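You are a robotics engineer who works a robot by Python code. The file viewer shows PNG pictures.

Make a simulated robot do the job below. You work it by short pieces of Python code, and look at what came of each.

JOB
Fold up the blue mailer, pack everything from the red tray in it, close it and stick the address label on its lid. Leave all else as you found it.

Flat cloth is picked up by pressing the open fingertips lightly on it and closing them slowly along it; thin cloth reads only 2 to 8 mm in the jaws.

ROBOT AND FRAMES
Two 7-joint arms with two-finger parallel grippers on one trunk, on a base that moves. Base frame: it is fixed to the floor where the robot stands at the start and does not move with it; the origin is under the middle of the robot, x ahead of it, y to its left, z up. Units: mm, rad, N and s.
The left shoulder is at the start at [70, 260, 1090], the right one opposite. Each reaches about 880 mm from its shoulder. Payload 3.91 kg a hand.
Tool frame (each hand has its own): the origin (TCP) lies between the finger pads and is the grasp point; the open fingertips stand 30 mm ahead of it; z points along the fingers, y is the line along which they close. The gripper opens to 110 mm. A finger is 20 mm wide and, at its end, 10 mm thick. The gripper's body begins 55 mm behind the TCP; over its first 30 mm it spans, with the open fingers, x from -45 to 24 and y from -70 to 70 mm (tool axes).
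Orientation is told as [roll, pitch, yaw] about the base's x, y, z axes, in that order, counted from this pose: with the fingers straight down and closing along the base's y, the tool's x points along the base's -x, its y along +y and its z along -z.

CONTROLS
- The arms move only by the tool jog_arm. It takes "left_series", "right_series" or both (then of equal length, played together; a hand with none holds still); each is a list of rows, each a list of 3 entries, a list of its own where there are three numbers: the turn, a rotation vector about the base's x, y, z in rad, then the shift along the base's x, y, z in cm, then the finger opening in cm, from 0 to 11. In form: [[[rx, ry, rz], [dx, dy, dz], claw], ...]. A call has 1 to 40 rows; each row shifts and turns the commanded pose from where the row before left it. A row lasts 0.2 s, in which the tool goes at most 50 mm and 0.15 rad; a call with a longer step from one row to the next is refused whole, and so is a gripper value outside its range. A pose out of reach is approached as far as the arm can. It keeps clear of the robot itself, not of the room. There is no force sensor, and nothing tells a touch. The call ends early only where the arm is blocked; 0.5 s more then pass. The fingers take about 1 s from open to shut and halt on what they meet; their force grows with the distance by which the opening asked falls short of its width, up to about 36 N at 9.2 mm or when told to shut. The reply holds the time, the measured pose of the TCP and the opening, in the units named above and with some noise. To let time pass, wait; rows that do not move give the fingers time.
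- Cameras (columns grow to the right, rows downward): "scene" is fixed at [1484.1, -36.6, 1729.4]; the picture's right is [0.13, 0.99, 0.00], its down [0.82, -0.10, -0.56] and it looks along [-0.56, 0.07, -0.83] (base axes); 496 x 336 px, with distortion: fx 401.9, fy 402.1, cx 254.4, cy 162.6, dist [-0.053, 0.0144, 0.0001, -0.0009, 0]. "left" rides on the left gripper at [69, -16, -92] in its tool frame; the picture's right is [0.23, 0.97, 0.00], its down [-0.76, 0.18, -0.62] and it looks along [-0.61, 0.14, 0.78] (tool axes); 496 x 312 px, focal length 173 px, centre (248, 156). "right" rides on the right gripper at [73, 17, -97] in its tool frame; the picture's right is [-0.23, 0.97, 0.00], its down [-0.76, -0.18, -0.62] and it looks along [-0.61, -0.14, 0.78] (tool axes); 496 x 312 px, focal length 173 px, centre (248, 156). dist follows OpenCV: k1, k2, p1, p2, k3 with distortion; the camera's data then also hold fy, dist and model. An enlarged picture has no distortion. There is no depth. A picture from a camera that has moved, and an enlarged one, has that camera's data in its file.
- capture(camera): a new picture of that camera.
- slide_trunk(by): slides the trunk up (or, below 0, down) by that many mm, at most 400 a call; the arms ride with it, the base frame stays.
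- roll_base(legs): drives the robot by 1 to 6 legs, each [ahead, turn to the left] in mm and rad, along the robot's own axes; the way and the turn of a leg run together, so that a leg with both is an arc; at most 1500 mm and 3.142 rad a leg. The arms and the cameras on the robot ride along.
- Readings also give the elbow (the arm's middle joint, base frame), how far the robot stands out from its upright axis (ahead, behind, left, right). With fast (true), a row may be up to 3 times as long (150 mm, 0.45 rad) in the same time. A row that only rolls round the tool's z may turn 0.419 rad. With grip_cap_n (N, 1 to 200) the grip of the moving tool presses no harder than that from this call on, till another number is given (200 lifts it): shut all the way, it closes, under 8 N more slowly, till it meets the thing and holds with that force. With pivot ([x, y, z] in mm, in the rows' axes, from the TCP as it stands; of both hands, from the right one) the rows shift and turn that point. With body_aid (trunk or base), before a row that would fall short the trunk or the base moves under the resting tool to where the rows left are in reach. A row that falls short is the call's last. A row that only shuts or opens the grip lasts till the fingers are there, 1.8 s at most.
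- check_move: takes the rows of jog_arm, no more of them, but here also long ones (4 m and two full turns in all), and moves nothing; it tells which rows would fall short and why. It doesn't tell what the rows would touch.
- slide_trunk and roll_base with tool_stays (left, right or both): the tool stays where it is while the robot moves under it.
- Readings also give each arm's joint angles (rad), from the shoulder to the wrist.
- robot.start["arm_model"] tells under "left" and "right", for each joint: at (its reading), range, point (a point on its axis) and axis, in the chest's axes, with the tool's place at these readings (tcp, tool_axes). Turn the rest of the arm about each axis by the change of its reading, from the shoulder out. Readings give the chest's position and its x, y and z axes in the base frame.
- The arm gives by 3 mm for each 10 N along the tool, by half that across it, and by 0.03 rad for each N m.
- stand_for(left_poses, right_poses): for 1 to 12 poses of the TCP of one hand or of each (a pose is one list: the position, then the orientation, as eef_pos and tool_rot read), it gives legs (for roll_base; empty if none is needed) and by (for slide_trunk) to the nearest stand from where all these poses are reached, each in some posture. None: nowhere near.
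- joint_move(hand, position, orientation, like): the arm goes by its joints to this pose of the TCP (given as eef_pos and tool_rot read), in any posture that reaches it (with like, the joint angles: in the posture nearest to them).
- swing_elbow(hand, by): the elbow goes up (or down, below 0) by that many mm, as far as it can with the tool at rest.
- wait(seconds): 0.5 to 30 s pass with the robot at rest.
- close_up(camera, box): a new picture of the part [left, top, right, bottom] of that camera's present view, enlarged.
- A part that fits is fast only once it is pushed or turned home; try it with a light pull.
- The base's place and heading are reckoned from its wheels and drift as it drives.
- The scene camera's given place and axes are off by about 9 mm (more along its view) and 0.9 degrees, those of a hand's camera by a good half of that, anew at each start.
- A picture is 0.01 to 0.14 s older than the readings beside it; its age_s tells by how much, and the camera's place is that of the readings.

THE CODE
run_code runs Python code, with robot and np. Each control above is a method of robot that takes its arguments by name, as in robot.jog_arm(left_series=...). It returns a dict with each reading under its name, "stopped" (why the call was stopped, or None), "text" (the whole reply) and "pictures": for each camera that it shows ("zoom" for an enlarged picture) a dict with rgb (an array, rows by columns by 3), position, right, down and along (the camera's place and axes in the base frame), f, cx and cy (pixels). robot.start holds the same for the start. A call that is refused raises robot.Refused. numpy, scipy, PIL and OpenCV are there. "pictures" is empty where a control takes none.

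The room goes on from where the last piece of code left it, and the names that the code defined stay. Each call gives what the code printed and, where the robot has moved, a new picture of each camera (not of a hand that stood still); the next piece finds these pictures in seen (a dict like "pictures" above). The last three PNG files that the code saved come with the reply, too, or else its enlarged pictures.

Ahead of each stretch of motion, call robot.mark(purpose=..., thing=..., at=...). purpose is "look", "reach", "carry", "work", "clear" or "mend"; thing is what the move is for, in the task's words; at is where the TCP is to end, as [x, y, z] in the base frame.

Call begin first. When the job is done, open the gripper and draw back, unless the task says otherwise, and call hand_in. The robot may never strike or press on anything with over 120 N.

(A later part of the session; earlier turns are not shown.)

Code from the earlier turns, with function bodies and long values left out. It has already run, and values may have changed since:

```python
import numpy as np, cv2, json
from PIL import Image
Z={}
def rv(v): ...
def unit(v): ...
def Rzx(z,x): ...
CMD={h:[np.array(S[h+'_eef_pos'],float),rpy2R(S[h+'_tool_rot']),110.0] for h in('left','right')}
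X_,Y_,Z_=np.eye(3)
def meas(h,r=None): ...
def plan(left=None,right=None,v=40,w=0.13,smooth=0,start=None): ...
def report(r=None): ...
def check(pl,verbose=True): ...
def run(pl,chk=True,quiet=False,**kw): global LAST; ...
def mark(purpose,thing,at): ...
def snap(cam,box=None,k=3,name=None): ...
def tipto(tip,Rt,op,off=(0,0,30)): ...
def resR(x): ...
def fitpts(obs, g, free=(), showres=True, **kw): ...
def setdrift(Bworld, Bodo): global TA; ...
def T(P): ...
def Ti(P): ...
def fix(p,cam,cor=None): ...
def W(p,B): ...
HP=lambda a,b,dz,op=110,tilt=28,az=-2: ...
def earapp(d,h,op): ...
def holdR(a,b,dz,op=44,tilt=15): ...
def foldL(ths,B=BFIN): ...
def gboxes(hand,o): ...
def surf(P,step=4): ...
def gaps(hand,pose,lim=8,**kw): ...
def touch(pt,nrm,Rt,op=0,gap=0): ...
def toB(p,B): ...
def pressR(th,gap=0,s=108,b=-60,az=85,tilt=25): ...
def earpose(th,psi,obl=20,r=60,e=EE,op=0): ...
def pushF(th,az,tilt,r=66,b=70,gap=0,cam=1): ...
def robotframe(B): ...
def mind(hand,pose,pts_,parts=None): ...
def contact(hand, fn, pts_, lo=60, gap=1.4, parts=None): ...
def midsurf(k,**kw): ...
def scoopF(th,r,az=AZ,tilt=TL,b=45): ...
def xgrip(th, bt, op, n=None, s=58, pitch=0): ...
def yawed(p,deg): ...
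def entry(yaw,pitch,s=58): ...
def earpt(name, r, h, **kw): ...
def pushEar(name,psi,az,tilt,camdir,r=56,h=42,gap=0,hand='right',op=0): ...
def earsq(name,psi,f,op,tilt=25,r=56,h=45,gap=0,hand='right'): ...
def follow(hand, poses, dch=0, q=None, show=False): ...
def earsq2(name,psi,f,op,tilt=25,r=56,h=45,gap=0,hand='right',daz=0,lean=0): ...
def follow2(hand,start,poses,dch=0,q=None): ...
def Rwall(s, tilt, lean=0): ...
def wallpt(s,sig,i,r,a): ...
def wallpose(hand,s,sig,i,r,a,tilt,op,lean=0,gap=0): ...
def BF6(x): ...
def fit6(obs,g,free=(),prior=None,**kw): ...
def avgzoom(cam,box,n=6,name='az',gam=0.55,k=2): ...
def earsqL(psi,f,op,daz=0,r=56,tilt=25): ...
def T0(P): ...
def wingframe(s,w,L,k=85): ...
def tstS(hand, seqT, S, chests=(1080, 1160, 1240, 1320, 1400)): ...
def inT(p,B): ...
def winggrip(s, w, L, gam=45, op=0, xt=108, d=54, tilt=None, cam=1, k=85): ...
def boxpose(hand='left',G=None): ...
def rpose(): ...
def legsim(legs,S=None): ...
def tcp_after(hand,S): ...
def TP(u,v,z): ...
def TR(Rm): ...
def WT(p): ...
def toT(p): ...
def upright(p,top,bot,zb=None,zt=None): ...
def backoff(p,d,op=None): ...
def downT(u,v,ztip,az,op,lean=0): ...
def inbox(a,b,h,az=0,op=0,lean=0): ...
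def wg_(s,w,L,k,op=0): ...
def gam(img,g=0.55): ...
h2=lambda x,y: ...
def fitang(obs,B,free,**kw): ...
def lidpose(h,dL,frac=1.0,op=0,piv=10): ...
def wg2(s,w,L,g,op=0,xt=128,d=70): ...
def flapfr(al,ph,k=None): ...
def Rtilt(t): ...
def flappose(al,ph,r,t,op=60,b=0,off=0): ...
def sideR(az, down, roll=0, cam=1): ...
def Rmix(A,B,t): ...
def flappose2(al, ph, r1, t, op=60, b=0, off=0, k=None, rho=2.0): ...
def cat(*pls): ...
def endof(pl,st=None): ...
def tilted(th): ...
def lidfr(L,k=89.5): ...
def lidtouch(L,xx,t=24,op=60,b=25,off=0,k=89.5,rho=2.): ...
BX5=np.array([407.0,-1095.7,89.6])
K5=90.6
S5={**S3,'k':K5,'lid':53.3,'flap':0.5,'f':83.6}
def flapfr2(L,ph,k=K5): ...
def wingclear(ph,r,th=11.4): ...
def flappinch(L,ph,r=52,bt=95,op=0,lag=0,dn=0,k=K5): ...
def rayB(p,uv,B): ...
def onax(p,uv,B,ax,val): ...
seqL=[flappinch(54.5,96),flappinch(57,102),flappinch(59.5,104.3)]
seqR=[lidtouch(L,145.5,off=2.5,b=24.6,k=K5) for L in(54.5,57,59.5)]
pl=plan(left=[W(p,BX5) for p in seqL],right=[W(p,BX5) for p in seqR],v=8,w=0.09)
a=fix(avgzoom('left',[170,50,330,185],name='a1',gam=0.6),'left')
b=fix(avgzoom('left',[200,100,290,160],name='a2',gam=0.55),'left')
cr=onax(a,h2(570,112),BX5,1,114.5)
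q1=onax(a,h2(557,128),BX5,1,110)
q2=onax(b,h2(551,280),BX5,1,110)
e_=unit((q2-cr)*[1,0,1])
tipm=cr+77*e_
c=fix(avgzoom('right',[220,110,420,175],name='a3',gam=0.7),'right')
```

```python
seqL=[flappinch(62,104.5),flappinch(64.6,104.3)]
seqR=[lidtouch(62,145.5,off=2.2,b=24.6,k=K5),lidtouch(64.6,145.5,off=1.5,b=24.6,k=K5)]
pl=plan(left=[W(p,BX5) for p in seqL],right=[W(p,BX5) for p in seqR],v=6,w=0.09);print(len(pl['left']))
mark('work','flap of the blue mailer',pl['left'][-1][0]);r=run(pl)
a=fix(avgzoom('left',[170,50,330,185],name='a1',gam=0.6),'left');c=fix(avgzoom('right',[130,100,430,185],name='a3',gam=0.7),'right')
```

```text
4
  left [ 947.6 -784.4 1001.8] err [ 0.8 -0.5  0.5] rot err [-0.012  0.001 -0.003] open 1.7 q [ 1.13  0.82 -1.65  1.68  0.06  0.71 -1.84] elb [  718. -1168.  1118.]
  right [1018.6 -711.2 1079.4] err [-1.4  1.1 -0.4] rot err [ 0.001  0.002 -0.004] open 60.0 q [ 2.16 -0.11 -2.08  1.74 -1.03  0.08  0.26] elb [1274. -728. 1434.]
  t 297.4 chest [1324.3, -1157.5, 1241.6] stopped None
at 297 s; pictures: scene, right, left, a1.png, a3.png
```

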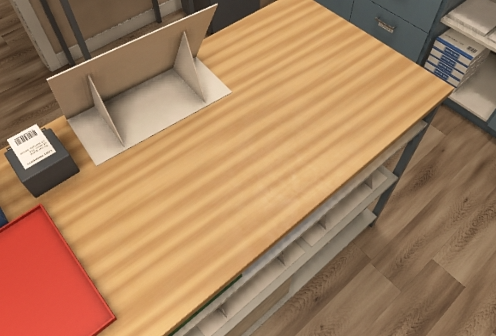

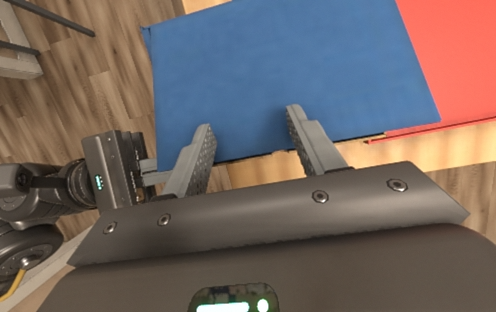

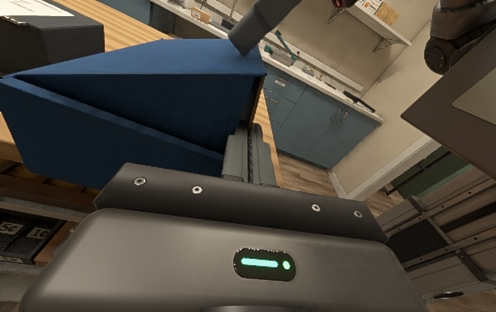

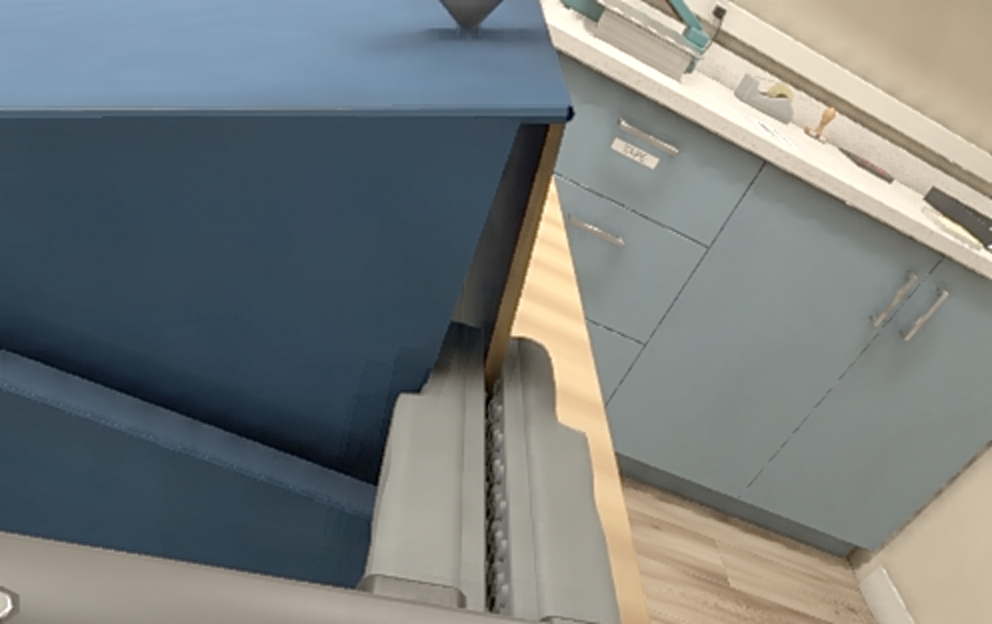

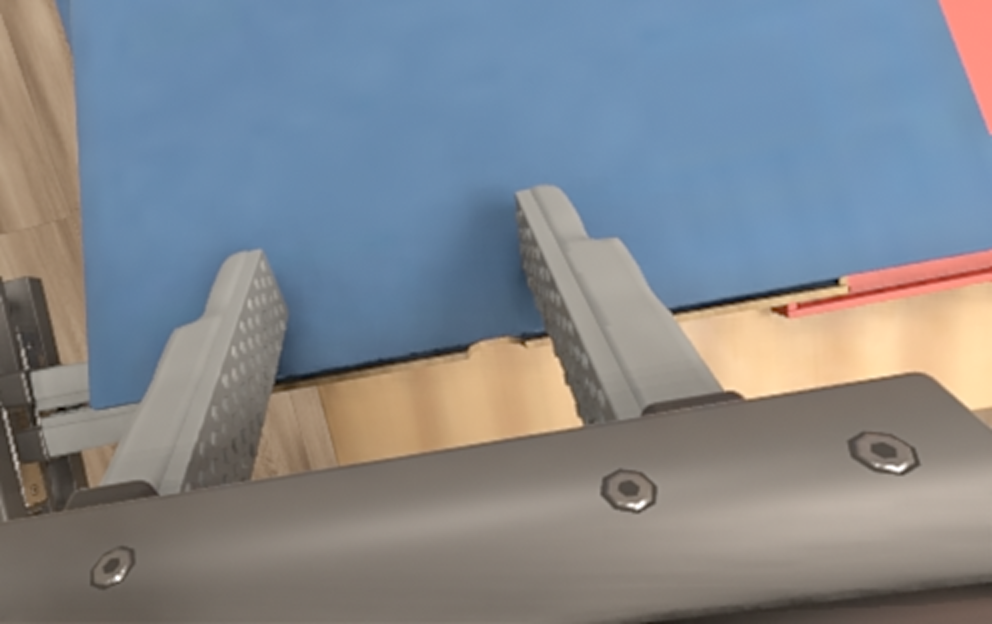

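```python
p0=toB(CMD['left'],BX5);o,e,n=flapfr2(64.6,102)
rel=[p0[0]+n*4.6+Z_*1.0,p0[1]@rv(Z_*0)@np.eye(3),9];rel[1]=rv(Y_*np.radians(3.5))@p0[1]
mark('clear','flap of the blue mailer',W([rel[0]+[0,45,0],rel[1],9],BX5)[0])
pl={'left':[W(rel,BX5)],'right':[W(lidtouch(64.9,145.5,off=0.3,b=24.6,k=K5),BX5)]};r=run(pl,quiet=True)
print(meas('left')[2])
out=[rel[0]+[0,45,0],rel[1],9]
pl=plan(left=[W(out,BX5)],right=[W(lidtouch(68,145.5,off=0.3,b=24.6,k=K5),BX5)],v=18)
r=run(pl)
a=fix(avgzoom('left',[150,20,330,185],name='a1',gam=0.6),'left');c=fix(avgzoom('right',[130,100,430,185],name='a3',gam=0.7),'right')
```

```text
9.7
  left [ 912.2 -813.5 1003.8] err [ 0.7 -1.3  0.5] rot err [ 0.001 -0.002  0.   ] open 9.7 q [ 1.12  0.91 -1.63  1.67  0.06  0.81 -1.79] elb [  710. -1201.  1125.]
  right [1022.9 -715.6 1071.4] err [0.7 0.1 0.6] rot err [-0.001  0.002 -0.001] open 60.0 q [ 2.14 -0.11 -2.08  1.76 -1.03  0.05  0.28] elb [1272. -723. 1428.]
  t 300.1 chest [1324.7, -1157.6, 1241.6] stopped None
at 300 s; pictures: scene, right, left, a1.png, a3.png
```

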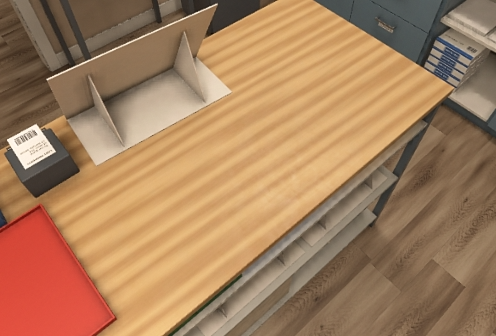

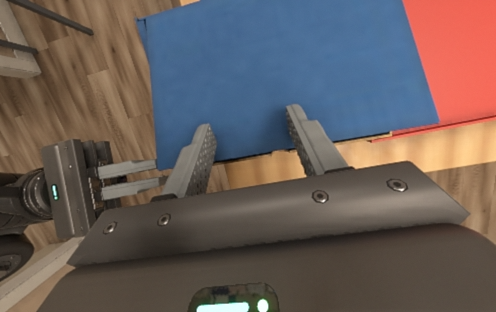

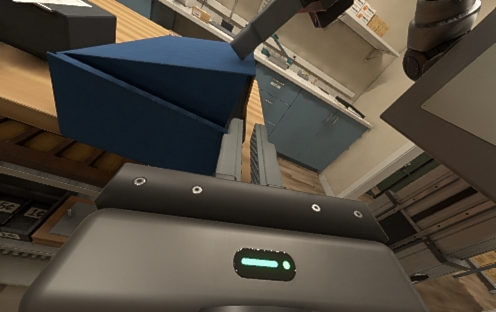

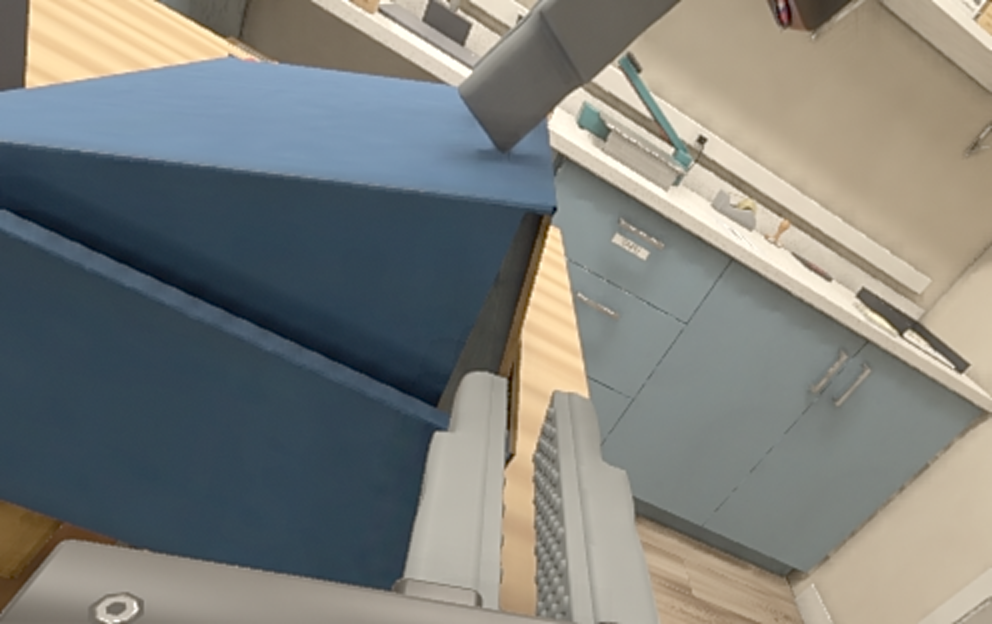

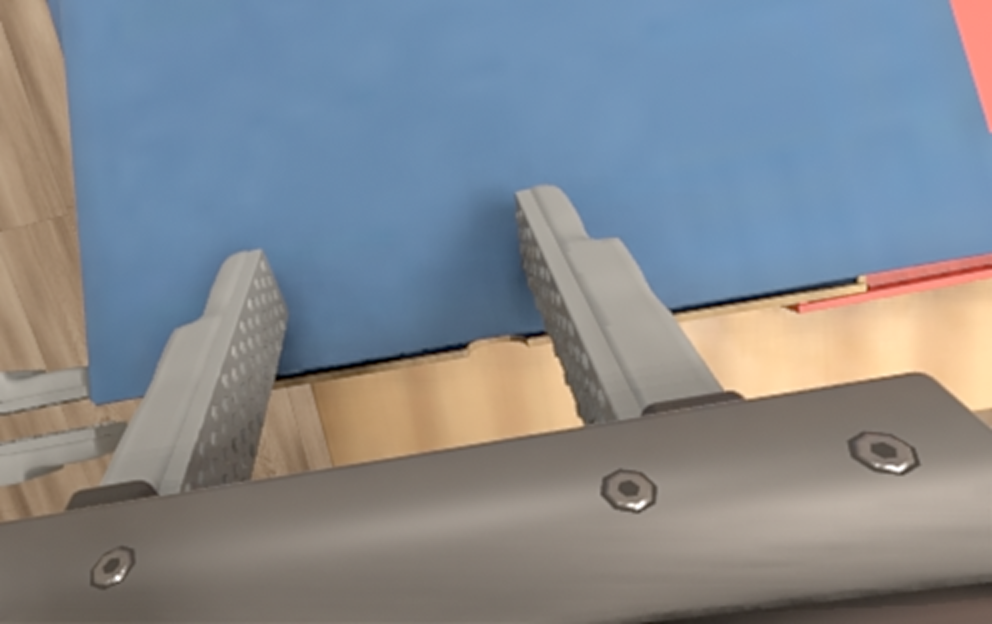

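```python
Lc=180-K5
seqR=[lidtouch(L,145.5,t=t,off=0.3,b=24.6,k=K5) for L,t in((73,23),(78,21),(Lc-6,19))]
pl=plan(right=[W(p,BX5) for p in seqR],v=10);print(len(pl['right']))
mark('work','lid of the blue mailer',W(lidtouch(Lc,145.5,t=18,b=24.6,k=K5),BX5)[0]);r=run(pl)
a=fix(avgzoom('left',[40,20,300,185],name='a1',gam=0.6),'left')
```

```text
5
  left [ 912.4 -813.5 1003.9] err [ 0.9 -1.3  0.6] rot err [ 0.    -0.003 -0.001] open 9.7 q [ 1.12  0.9  -1.63  1.67  0.06  0.81 -1.79] elb [  710. -1201.  1125.]
  right [1026.9 -721.7 1032.9] err [ 0.5  0.4 -0.5] rot err [-0.     0.001 -0.002] open 60.0 q [ 2.06 -0.11 -2.1   1.73 -1.01  0.07  0.26] elb [1261. -712. 1402.]
  t 301.5 chest [1324.5, -1157.7, 1241.6] stopped None
at 302 s; pictures: scene, right, a1.png
```

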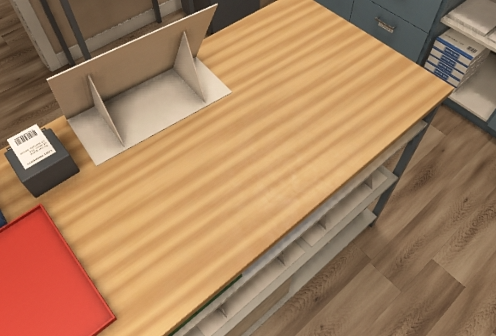

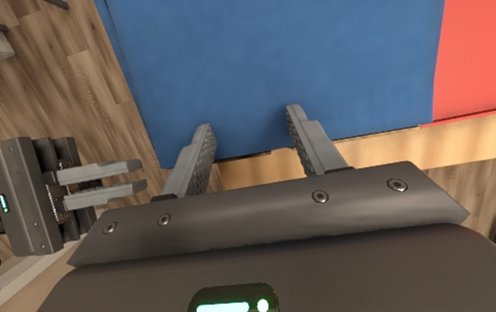

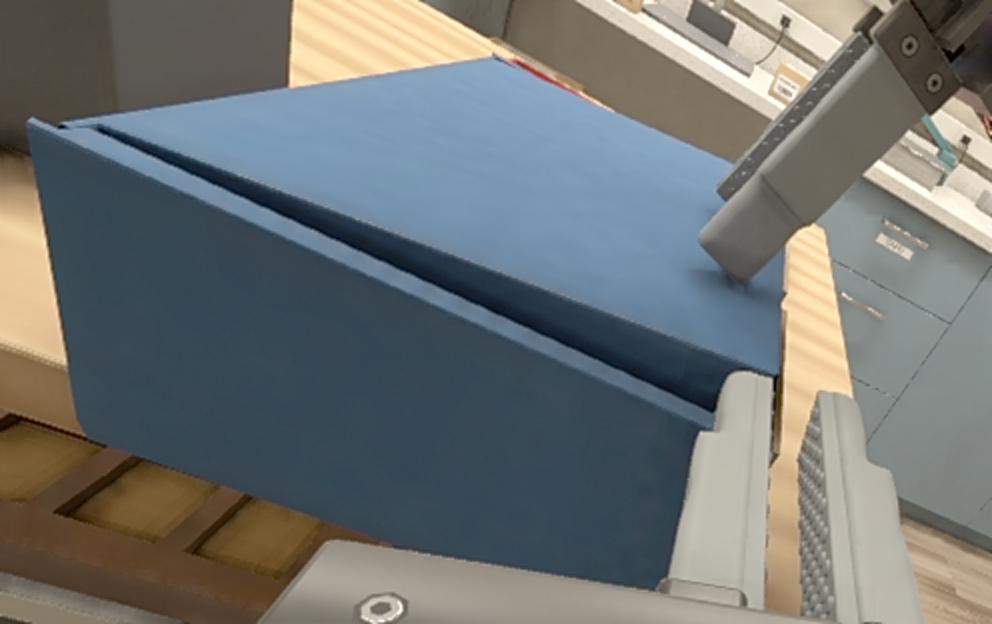

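```python
seqR=[lidtouch(Lc-0.3,145.5,t=18,off=0.3,b=24.6,k=K5)]
pl=plan(right=[W(p,BX5) for p in seqR],v=7);print(len(pl['right']))
r=run(pl)
a=fix(avgzoom('left',[40,20,300,185],name='a1',gam=0.6),'left')
```

```text
4
  left [ 913.1 -813.1 1004.3] err [ 1.6 -0.9  1. ] rot err [-0.    -0.002 -0.002] open 9.7 q [ 1.12  0.9  -1.63  1.67  0.05  0.81 -1.79] elb [  710. -1201.  1125.]
  right [1026.7 -722.5 1026.3] err [-0.   0.2  7.3] rot err [ 0.002  0.004 -0.   ] open 59.9 q [ 2.06 -0.12 -2.12  1.72 -0.99  0.08  0.25] elb [1261. -714. 1396.]
  t 302.7 chest [1324.8, -1158.6, 1238.2] stopped None
at 305 s; pictures: scene, right, a1.png
```

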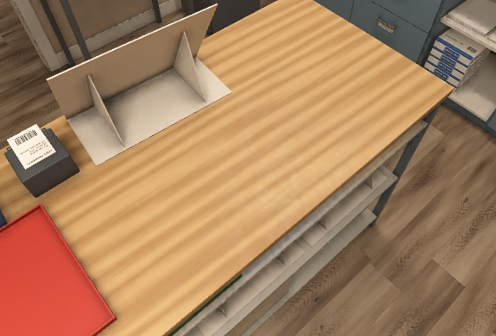

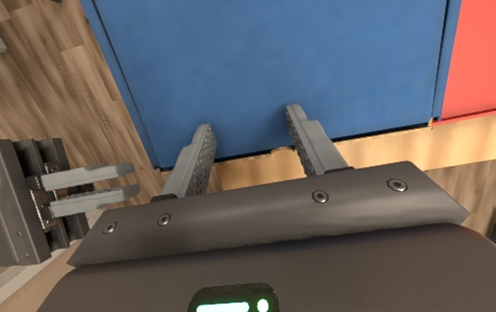

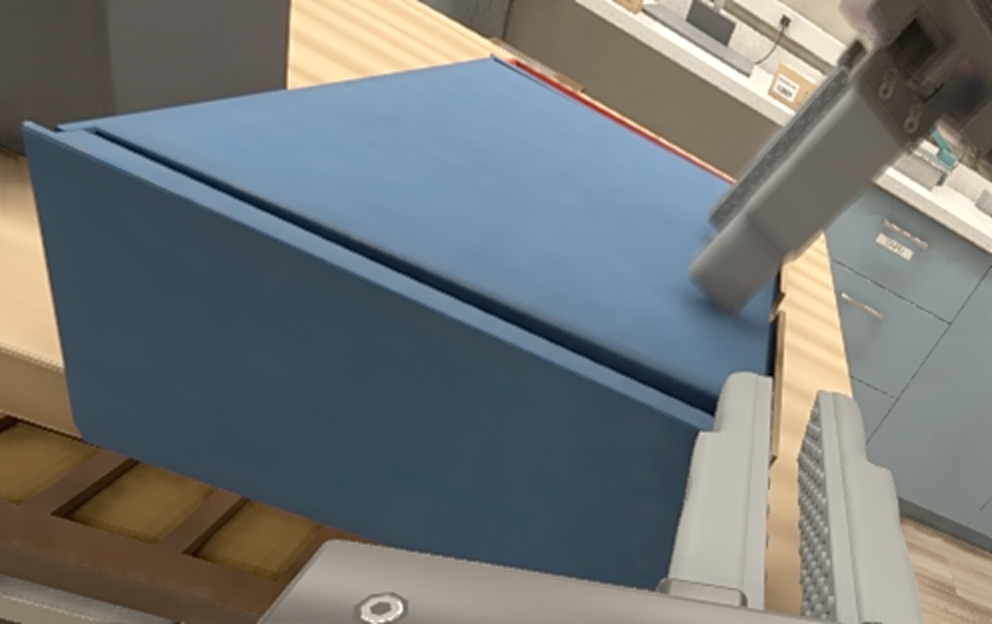

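```python
r=robot.capture(camera='right');print(r['text'][:600])
if 'right_eef_pos' in r: LAST=r;report()
a=fix(avgzoom('left',[40,20,300,185],name='a1',gam=0.6),'left');pR=snap('right',[60,0,490,200],2.5,'cR')
```

```text
taken
at 316 s; pictures: a1.png, cR.png
```

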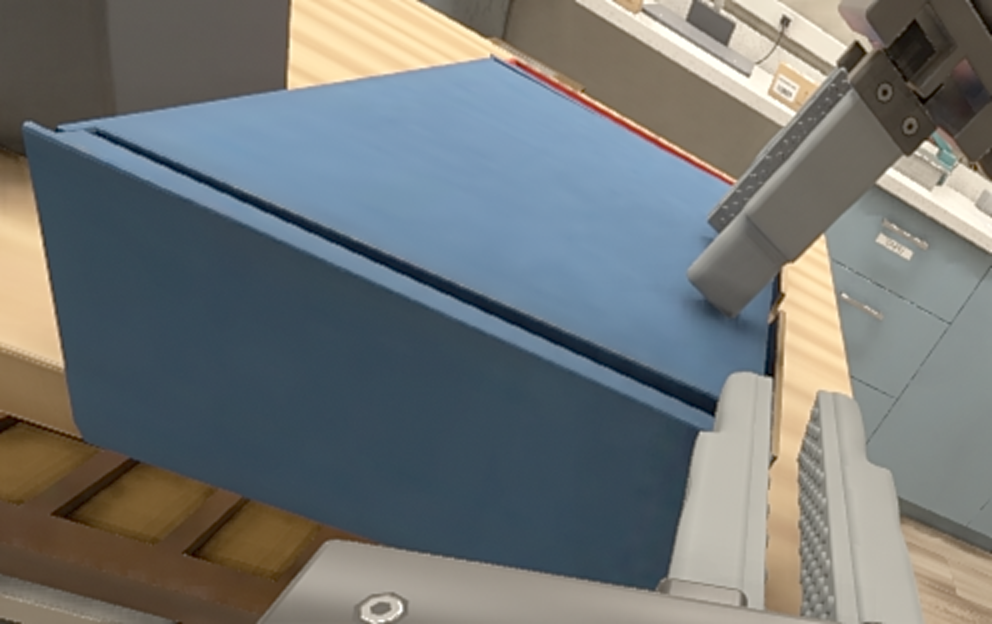

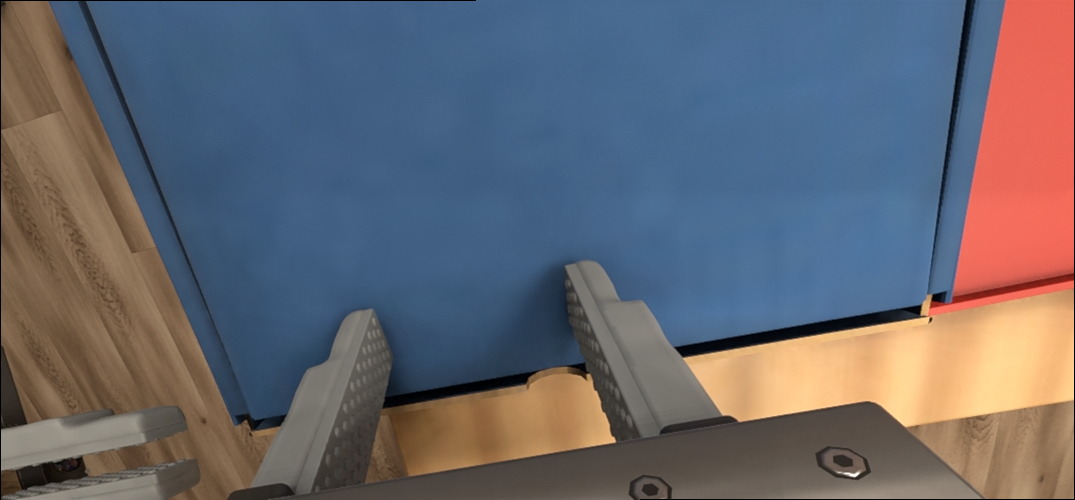

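```python
def tcp_from_cam(h):
    p=robot.capture(camera=h)['pictures'][h];off={'right':[73,17,-97],'left':[69,-16,-92]}[h];return np.array(p['position'])-CMD[h][1]@np.array(off,float)
print([ (tcp_from_cam('right')-CMD['right'][0]).round(1) for i in range(3)])
obs=[(a,('lid',1),h2(97,128))]
print('lid hinge left',onax(a,h2(97,127),BX5,1,114.5).round(1),'lid edge near front',onax(a,h2(712,399),BX5,1,115.9).round(1),'wall top outer front',onax(a,h2(700,430),BX5,1,126).round(1),'wall top inner',onax(a,h2(712,414),BX5,1,119).round(1))
```

```text
[array([2.4, 1.2, 2.4]), array([2.4, 1.2, 2.4]), array([2.4, 1.2, 2.4])]
lid hinge left [ 77.2 114.5  82.1] lid edge near front [-67.4 115.9  84.8] wall top outer front [-66.9 126.   80.1] wall top inner [-68.9 119.   82.2]
at 320 s; pictures: none, as the robot has not moved
```

```python
s=fix(avgzoom('scene',[0,115,100,183],name='a1',gam=0.9),'scene');l=fix(avgzoom('left',[0,0,160,100],name='a2',gam=0.5),'left')
print([k for k in Z.keys()])
```

```text
['z_all', 'z_tray', 'z_left', 'm0', 'ml0', 'mt0', 'mg0', 'mr0', 'mfull', 'ml1', 'mr1', 'ml2', 'ms1', 'ms2', 'ml3', 'mr3', 'ms3', 'mr4', 'ml5', 'mr5', 'ms5', 'ml6', 'ml7', 'mr7', 'zz', 'sc', 'rc', 'rz', 'lz', 'l2', 'sc2', 's1', 'r1', 'r2', 'cL', 'cR']
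at 325 s; pictures: a1.png, a2.png
```

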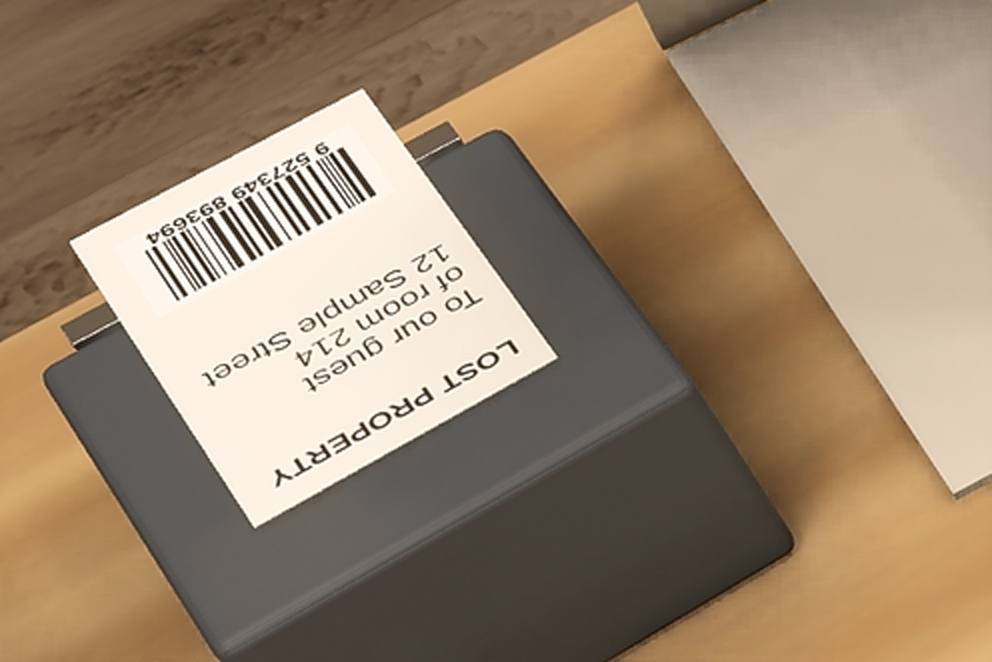

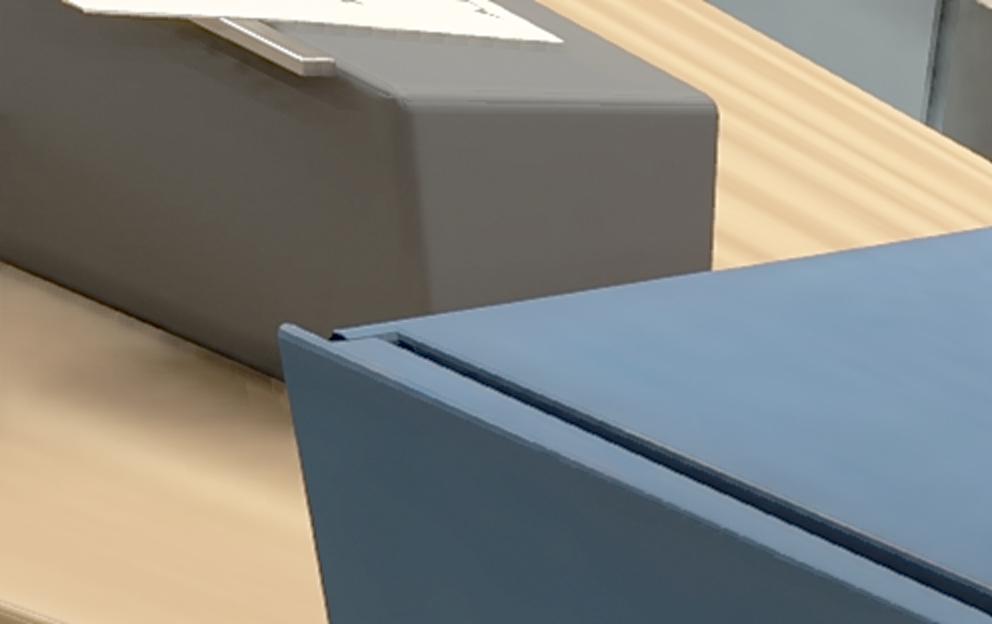

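```python
print(s['rgb'].shape)
def triB(*obs):
    A=np.zeros((3,3));b_=np.zeros(3);rs=[rayB(p,uv,BX5) for p,uv in obs]
    for c_,d_ in rs: Pm=np.eye(3)-np.outer(d_,d_);A+=Pm;b_+=Pm@c_
    x=np.linalg.solve(A,b_);return x,[np.linalg.norm(np.cross(x-c_,d_)).round(1) for c_,d_ in rs]
for nm,us,ul in(('free near',(69,242),(63,1)),('text near',(255,528),(564,42)),('bar near',(62,327),(301,63))):
    print(nm,triB((s,h2(*us)),(l,h2(*ul))))
for hh in(75,85,95):
    print(hh,[onax(s,h2(*uv),BX5,2,hh).round(0).tolist() for uv in((69,242),(362,89),(255,528),(558,358),(62,327),(448,121))])
```

```text
(331, 496, 3)
free near (array([174.44858877,  41.17667656,  72.15661863]), [np.float64(0.6), np.float64(0.6)])
text near (array([174.38207074, -74.12504584,  72.84875977]), [np.float64(0.1), np.float64(0.1)])
bar near (array([162.24095374,  15.83329657,  71.60425336]), [np.float64(0.3), np.float64(0.3)])
75 [[174.0, 37.0, 75.0], [250.0, 37.0, 75.0], [175.0, -76.0, 75.0], [251.0, -76.0, 75.0], [163.0, 12.0, 75.0], [262.0, 13.0, 75.0]]
85 [[175.0, 26.0, 85.0], [250.0, 26.0, 85.0], [175.0, -86.0, 85.0], [251.0, -86.0, 85.0], [164.0, 2.0, 85.0], [262.0, 2.0, 85.0]]
95 [[176.0, 15.0, 95.0], [250.0, 15.0, 95.0], [176.0, -95.0, 95.0], [250.0, -96.0, 95.0], [165.0, -9.0, 95.0], [262.0, -9.0, 95.0]]
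at 325 s; pictures: none, as the robot has not moved
```

```python
def labpose(edge,hd,pitch,delta,op=0,ov=17,back=0):
    # edge: middle of the label's free edge; hd: heading of the label (free end -> text end); delta: yaw of the fingers within the label's plane
    Rl=rv(Z_*np.radians(hd))@rv(Y_*np.radians(pitch));d=np.radians(delta)
    z=Rl@np.array([np.cos(d),np.sin(d),0]);xx=Rl@np.array([-np.sin(d),np.cos(d),0]);Rt=Rzx(z,xx)
    tip=np.array(edge,float)+Rl[:,0]*ov+Rl[:,1]*ov*np.tan(d)*0.5-z*back
    return [tip-z*30,Rt,op]
E0=np.array([212,41,72.5]);E1=np.array([-58,-20,101.])
eL=toB(CMD['left'],BX5)
SC={**S5,'lid':Lc,'flap':90}
for dl in(15,20,25,30,35):
    gp=labpose(E0,-90,4,dl);pre=labpose(E0,-90,4,dl,op=30,back=45);lay=labpose(E1,0,8,dl)
    pth=[[np.array([-30,195,105.]),Rmix(eL[1],pre[1],0.3),20],[np.array([100,185,95.]),Rmix(eL[1],pre[1],0.8),28],pre,gp]
    car=[labpose(E0+[0,-8,45],-90,20,dl),labpose([130,60,150],-70,15,dl),labpose([20,50,150],-35,10,dl),labpose(E1+[0,0,35],0,8,dl),lay]
    print(dl,follow2('left',CMD['left'],[W(p,BX5) for p in pth])[:4],follow2('left',CMD['left'],[W(p,BX5) for p in pth+car]))
    pl=cat(plan(left=[W(p,BX5) for p in pth+car],right=[W([np.array([10,-140,230.]),Rtilt(15),40],BX5)]*1,v=60,w=0.2));print('   ',check(pl))
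```

```text
15 (np.float64(59.0), np.float64(0.03), np.int64(4), array([ 1.22, -0.02, -1.55,  0.06, -0.  ,  1.21, -0.37])) (np.float64(351.4), np.float64(0.03), np.int64(7), array([ 0.76, -0.37,  0.84,  0.06, -0.46,  1.43, -2.97]), array([1022., -959.,  990.]))
check(20 rows): left hand would fall short: row 8, 9, 10, 11, 18, 19, 20 (row 8: the arm is stretched; short by 23.0 mm and 0.052 rad; the last pose is in reach with the trunk moved by 150.0 mm; with body_aid the robot looks for a place from which the rows are in reach)
    False
20 (np.float64(37.5), np.float64(0.03), np.int64(4), array([ 1.22,  0.12, -1.43,  0.4 , -0.19,  0.97, -0.57])) (np.float64(47.8), np.float64(0.03), np.int64(2), array([ 0.27, -0.37, -1.04,  1.64,  1.44, -0.23, -2.12]), array([ 1147., -1065.,   912.]))
check(20 rows): left hand would fall short: row 9, 10, 18, 19, 20 (row 9: the arm is stretched; short by 27.0 mm and 0.017 rad; the last pose is in reach with the trunk moved by 150.0 mm; with body_aid the robot looks for a place from which the rows are in reach)
    False
25 (np.float64(87.8), np.float64(0.03), np.int64(4), array([ 1.21, -0.12, -1.47,  0.06, -0.  ,  1.12, -0.42])) (np.float64(65.2), np.float64(0.03), np.int64(2), array([ 0.26, -0.37, -1.02,  1.61,  1.44, -0.18, -2.1 ]), array([ 1148., -1067.,   911.]))
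check(20 rows): left hand would fall short: row 17, 18, 19, 20 (row 17: the arm would meet the robot's body; short by 8.0 mm and 0.035 rad; no clear posture reaches the last pose from here; with body_aid the robot looks for a place from which the rows are in reach)
    False
30 (np.float64(0.0), np.float64(0.45), np.int64(4), array([ 1.15,  0.13, -1.3 ,  0.49, -0.13,  0.7 , -0.59])) (np.float64(83.4), np.float64(0.03), np.int64(2), array([ 0.25, -0.37, -1.  ,  1.59,  1.44, -0.13, -2.09]), array([ 1149., -1068.,   910.]))
check(20 rows): left hand would fall short: row 17, 18, 19, 20 (row 17: the arm would meet the robot's body; short by 17.0 mm and 0.105 rad; no clear posture reaches the last pose from here; with body_aid the robot looks for a place from which the rows are in reach)
    False
35 (np.float64(0.0), np.float64(0.59), np.int64(2), array([ 1.1 ,  0.19, -1.26,  0.68, -0.09,  0.51, -0.59])) (np.float64(102.9), np.float64(0.03), np.int64(2), array([ 0.25, -0.37, -0.98,  1.58,  1.44, -0.09, -2.08]), array([ 1149., -1070.,   910.]))
check(20 rows): left hand would fall short: row 17, 18, 19, 20 (row 17: the arm would meet the robot's body; short by 27.0 mm and 0.157 rad; no clear posture reaches the last pose from here; with body_aid the robot looks for a place from which the rows are in reach)
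    False
at 325 s; pictures: scene
```

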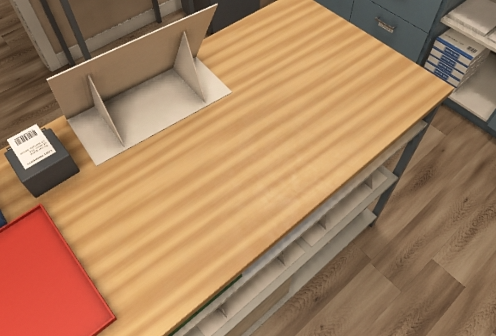

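```python
for k_ in('mg0','sc','sc2','s1','zz'): print(k_,Z[k_]['rgb'].shape)
Image.fromarray(Z['mg0']['rgb']).save('g0.png')
def shiftB(p,back,lat=0): return [p[0]+[back,lat,0],p[1],p[2]]
for dl in(25,28):
  for back in(60,100,140):
    for dch in(0,80):
      gp=labpose(E0,-90,4,dl);pre=labpose(E0,-90,4,dl,op=30,back=45);lay=labpose(E1,0,8,dl)
      car=[labpose([20,50,150],-35,10,dl),labpose(E1+[0,0,35],0,8,dl),lay]
      print(dl,back,dch,follow2('left',CMD['left'],[W(shiftB(p,back),BX5) for p in car],dch),'| right',follow2('right',CMD['right'],[W(shiftB(tipto([45,-20,86],Rtilt(25),40),back),BX5)],dch)[:3])
```

```text
mg0 (300, 750, 3)
sc (1180, 850, 3)
sc2 (1180, 850, 3)
s1 (688, 880, 3)
zz (780, 720, 3)
25 60 0 (np.float64(60.3), np.float64(0.03), np.int64(2), array([ 0.45, -0.37, -0.99,  1.4 ,  1.44, -0.33, -1.95]), array([ 1115., -1017.,   936.])) | right (np.float64(0.0), np.float64(0.25), np.int64(3))
25 60 80 (np.float64(43.5), np.float64(0.03), np.int64(2), array([ 0.43, -0.37, -1.04,  1.15,  1.44, -0.33, -1.7 ]), array([ 1119., -1022.,  1013.])) | right (np.float64(0.0), np.float64(0.18), np.int64(3))
25 100 0 (np.float64(53.2), np.float64(0.03), np.int64(2), array([ 0.59, -0.37, -1.01,  1.2 ,  1.44, -0.46, -1.81]), array([1092., -982.,  963.])) | right (np.float64(0.0), np.float64(0.18), np.int64(3))
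25 100 80 (np.float64(38.8), np.float64(0.03), np.int64(2), array([ 0.61, -0.37, -1.18,  0.9 ,  1.44, -0.55, -1.47]), array([1094., -980., 1045.])) | right (np.float64(0.0), np.float64(0.12), np.int64(3))
25 140 0 (np.float64(26.2), np.float64(0.03), np.int64(2), array([ 1.17, -0.34, -2.1 ,  0.8 ,  1.35, -1.72, -0.87]), array([1025., -895., 1090.])) | right (np.float64(0.0), np.float64(0.03), np.int64(3))
25 140 80 (np.float64(0.0), np.float64(0.03), np.int64(2), array([ 0.97, -0.37, -1.96,  0.59,  1.09, -1.44, -0.62]), array([1056., -922., 1114.])) | right (np.float64(5.5), np.float64(0.03), np.int64(3))
28 60 0 (np.float64(70.3), np.float64(0.03), np.int64(2), array([ 0.44, -0.37, -0.98,  1.38,  1.44, -0.3 , -1.95]), array([ 1115., -1017.,   936.])) | right (np.float64(0.0), np.float64(0.25), np.int64(3))
28 60 80 (np.float64(55.1), np.float64(0.03), np.int64(2), array([ 0.42, -0.37, -1.02,  1.15,  1.44, -0.31, -1.7 ]), array([ 1119., -1023.,  1012.])) | right (np.float64(0.0), np.float64(0.18), np.int64(3))
28 100 0 (np.float64(64.0), np.float64(0.03), np.int64(2), array([ 0.59, -0.37, -1.  ,  1.19,  1.44, -0.43, -1.8 ]), array([1092., -982.,  963.])) | right (np.float64(0.0), np.float64(0.18), np.int64(3))
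28 100 80 (np.float64(51.1), np.float64(0.03), np.int64(2), array([ 0.62, -0.37, -1.16,  0.88,  1.44, -0.55, -1.46]), array([1092., -978., 1046.])) | right (np.float64(0.0), np.float64(0.12), np.int64(3))
28 140 0 (np.float64(9.4), np.float64(0.03), np.int64(2), array([ 1.16, -0.37, -2.08,  0.73,  1.28, -1.74, -0.83]), array([1037., -895., 1088.])) | right (np.float64(0.0), np.float64(0.03), np.int64(3))
28 140 80 (np.float64(0.0), np.float64(0.03), np.int64(2), array([ 1.01, -0.37, -2.02,  0.61,  0.9 , -1.56, -0.42]), array([1051., -916., 1125.])) | right (np.float64(5.5), np.float64(0.03), np.int64(3))
at 325 s; pictures: g0.png
```

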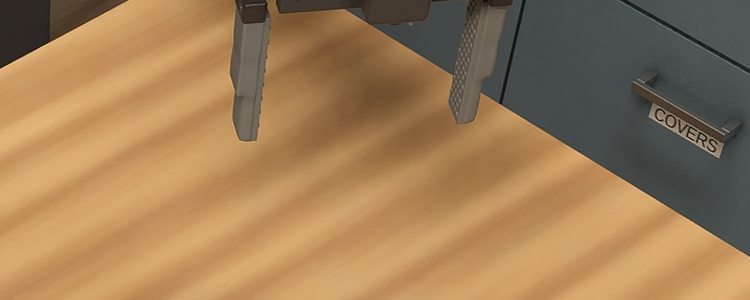

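```python
ks=[k for k in Z if k not in('cL','cR')];th=[]
for k_ in ks:
    im=Z[k_]['rgb'];sc_=min(240/im.shape[1],170/im.shape[0]);t_=np.zeros((180,245,3),np.uint8);r_=cv2.resize(im,None,fx=sc_,fy=sc_,interpolation=cv2.INTER_AREA);t_[:r_.shape[0],:r_.shape[1]]=r_;cv2.putText(t_,k_,(3,172),0,0.6,(255,255,0),2);th.append(t_)
while len(th)%6: th.append(np.zeros_like(th[0]))
Image.fromarray(np.vstack([np.hstack(th[i:i+6]) for i in range(0,len(th),6)])).save('sheet.png')
import glob,os;print(sorted(os.path.basename(f) for f in glob.glob('*.png')))
```

```text
['a1.png', 'a2.png', 'a3.png', 'a4.png', 'cL.png', 'cR.png', 'g0.png', 'l2.png', 'lz.png', 'lz_o.png', 'm0.png', 'mfull.png', 'mg0.png', 'ml0.png', 'ml1.png', 'ml2.png', 'ml3.png', 'ml5.png', 'ml6.png', 'ml7.png', 'mr0.png', 'mr1.png', 'mr3.png', 'mr4.png', 'mr5.png', 'mr7.png', 'ms1.png', 'ms2.png', 'ms3.png', 'ms5.png', 'mt0.png', 'o1.png', 'o2.png', 'o3.png', 'oL.png', 'oR.png', 'old0.png', 'old1.png', 'old2.png', 'r0.png', 'r1.png', 'r2.png', 'rc.png', 'rc_o.png', 'rz.png', 'rz_o.png', 's0.png', 's1.png', 'sc.png', 'sc2.png', 'sh.png', 'sheet.png', 'sign.png', 'td.png', 'top0.png', 'top1.png', 'top2.png', 'z_all.png', 'z_left.png', 'z_tray.png', 'zz.png']
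at 325 s; pictures: sheet.png
```

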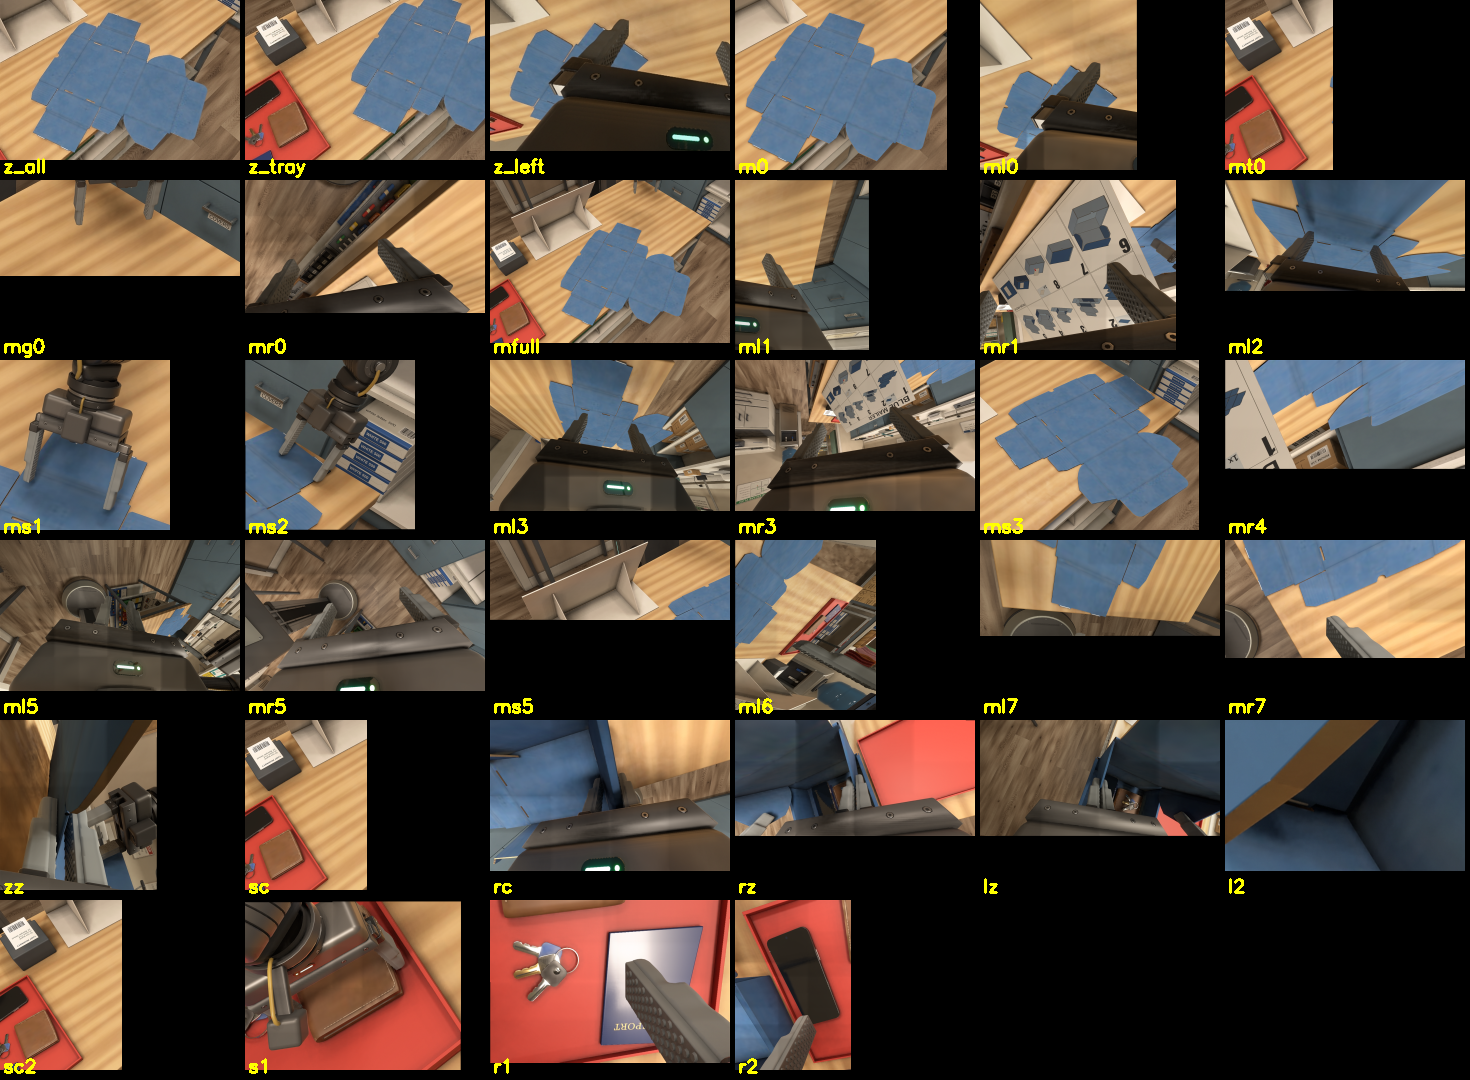

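```python
im=Image.open('sign.png');print(im.size);im.save('g0.png')
im=Z['mr1']['rgb'];h_,w_=im.shape[:2];Image.fromarray(cv2.resize(im[int(h_*0.5):int(h_*0.8),int(w_*0.05):int(w_*0.4)],None,fx=3,fy=3,interpolation=cv2.INTER_CUBIC)[::-1,::-1]).save('g1.png')
```

```text
(1410, 1020)
at 325 s; pictures: g0.png, g1.png
```

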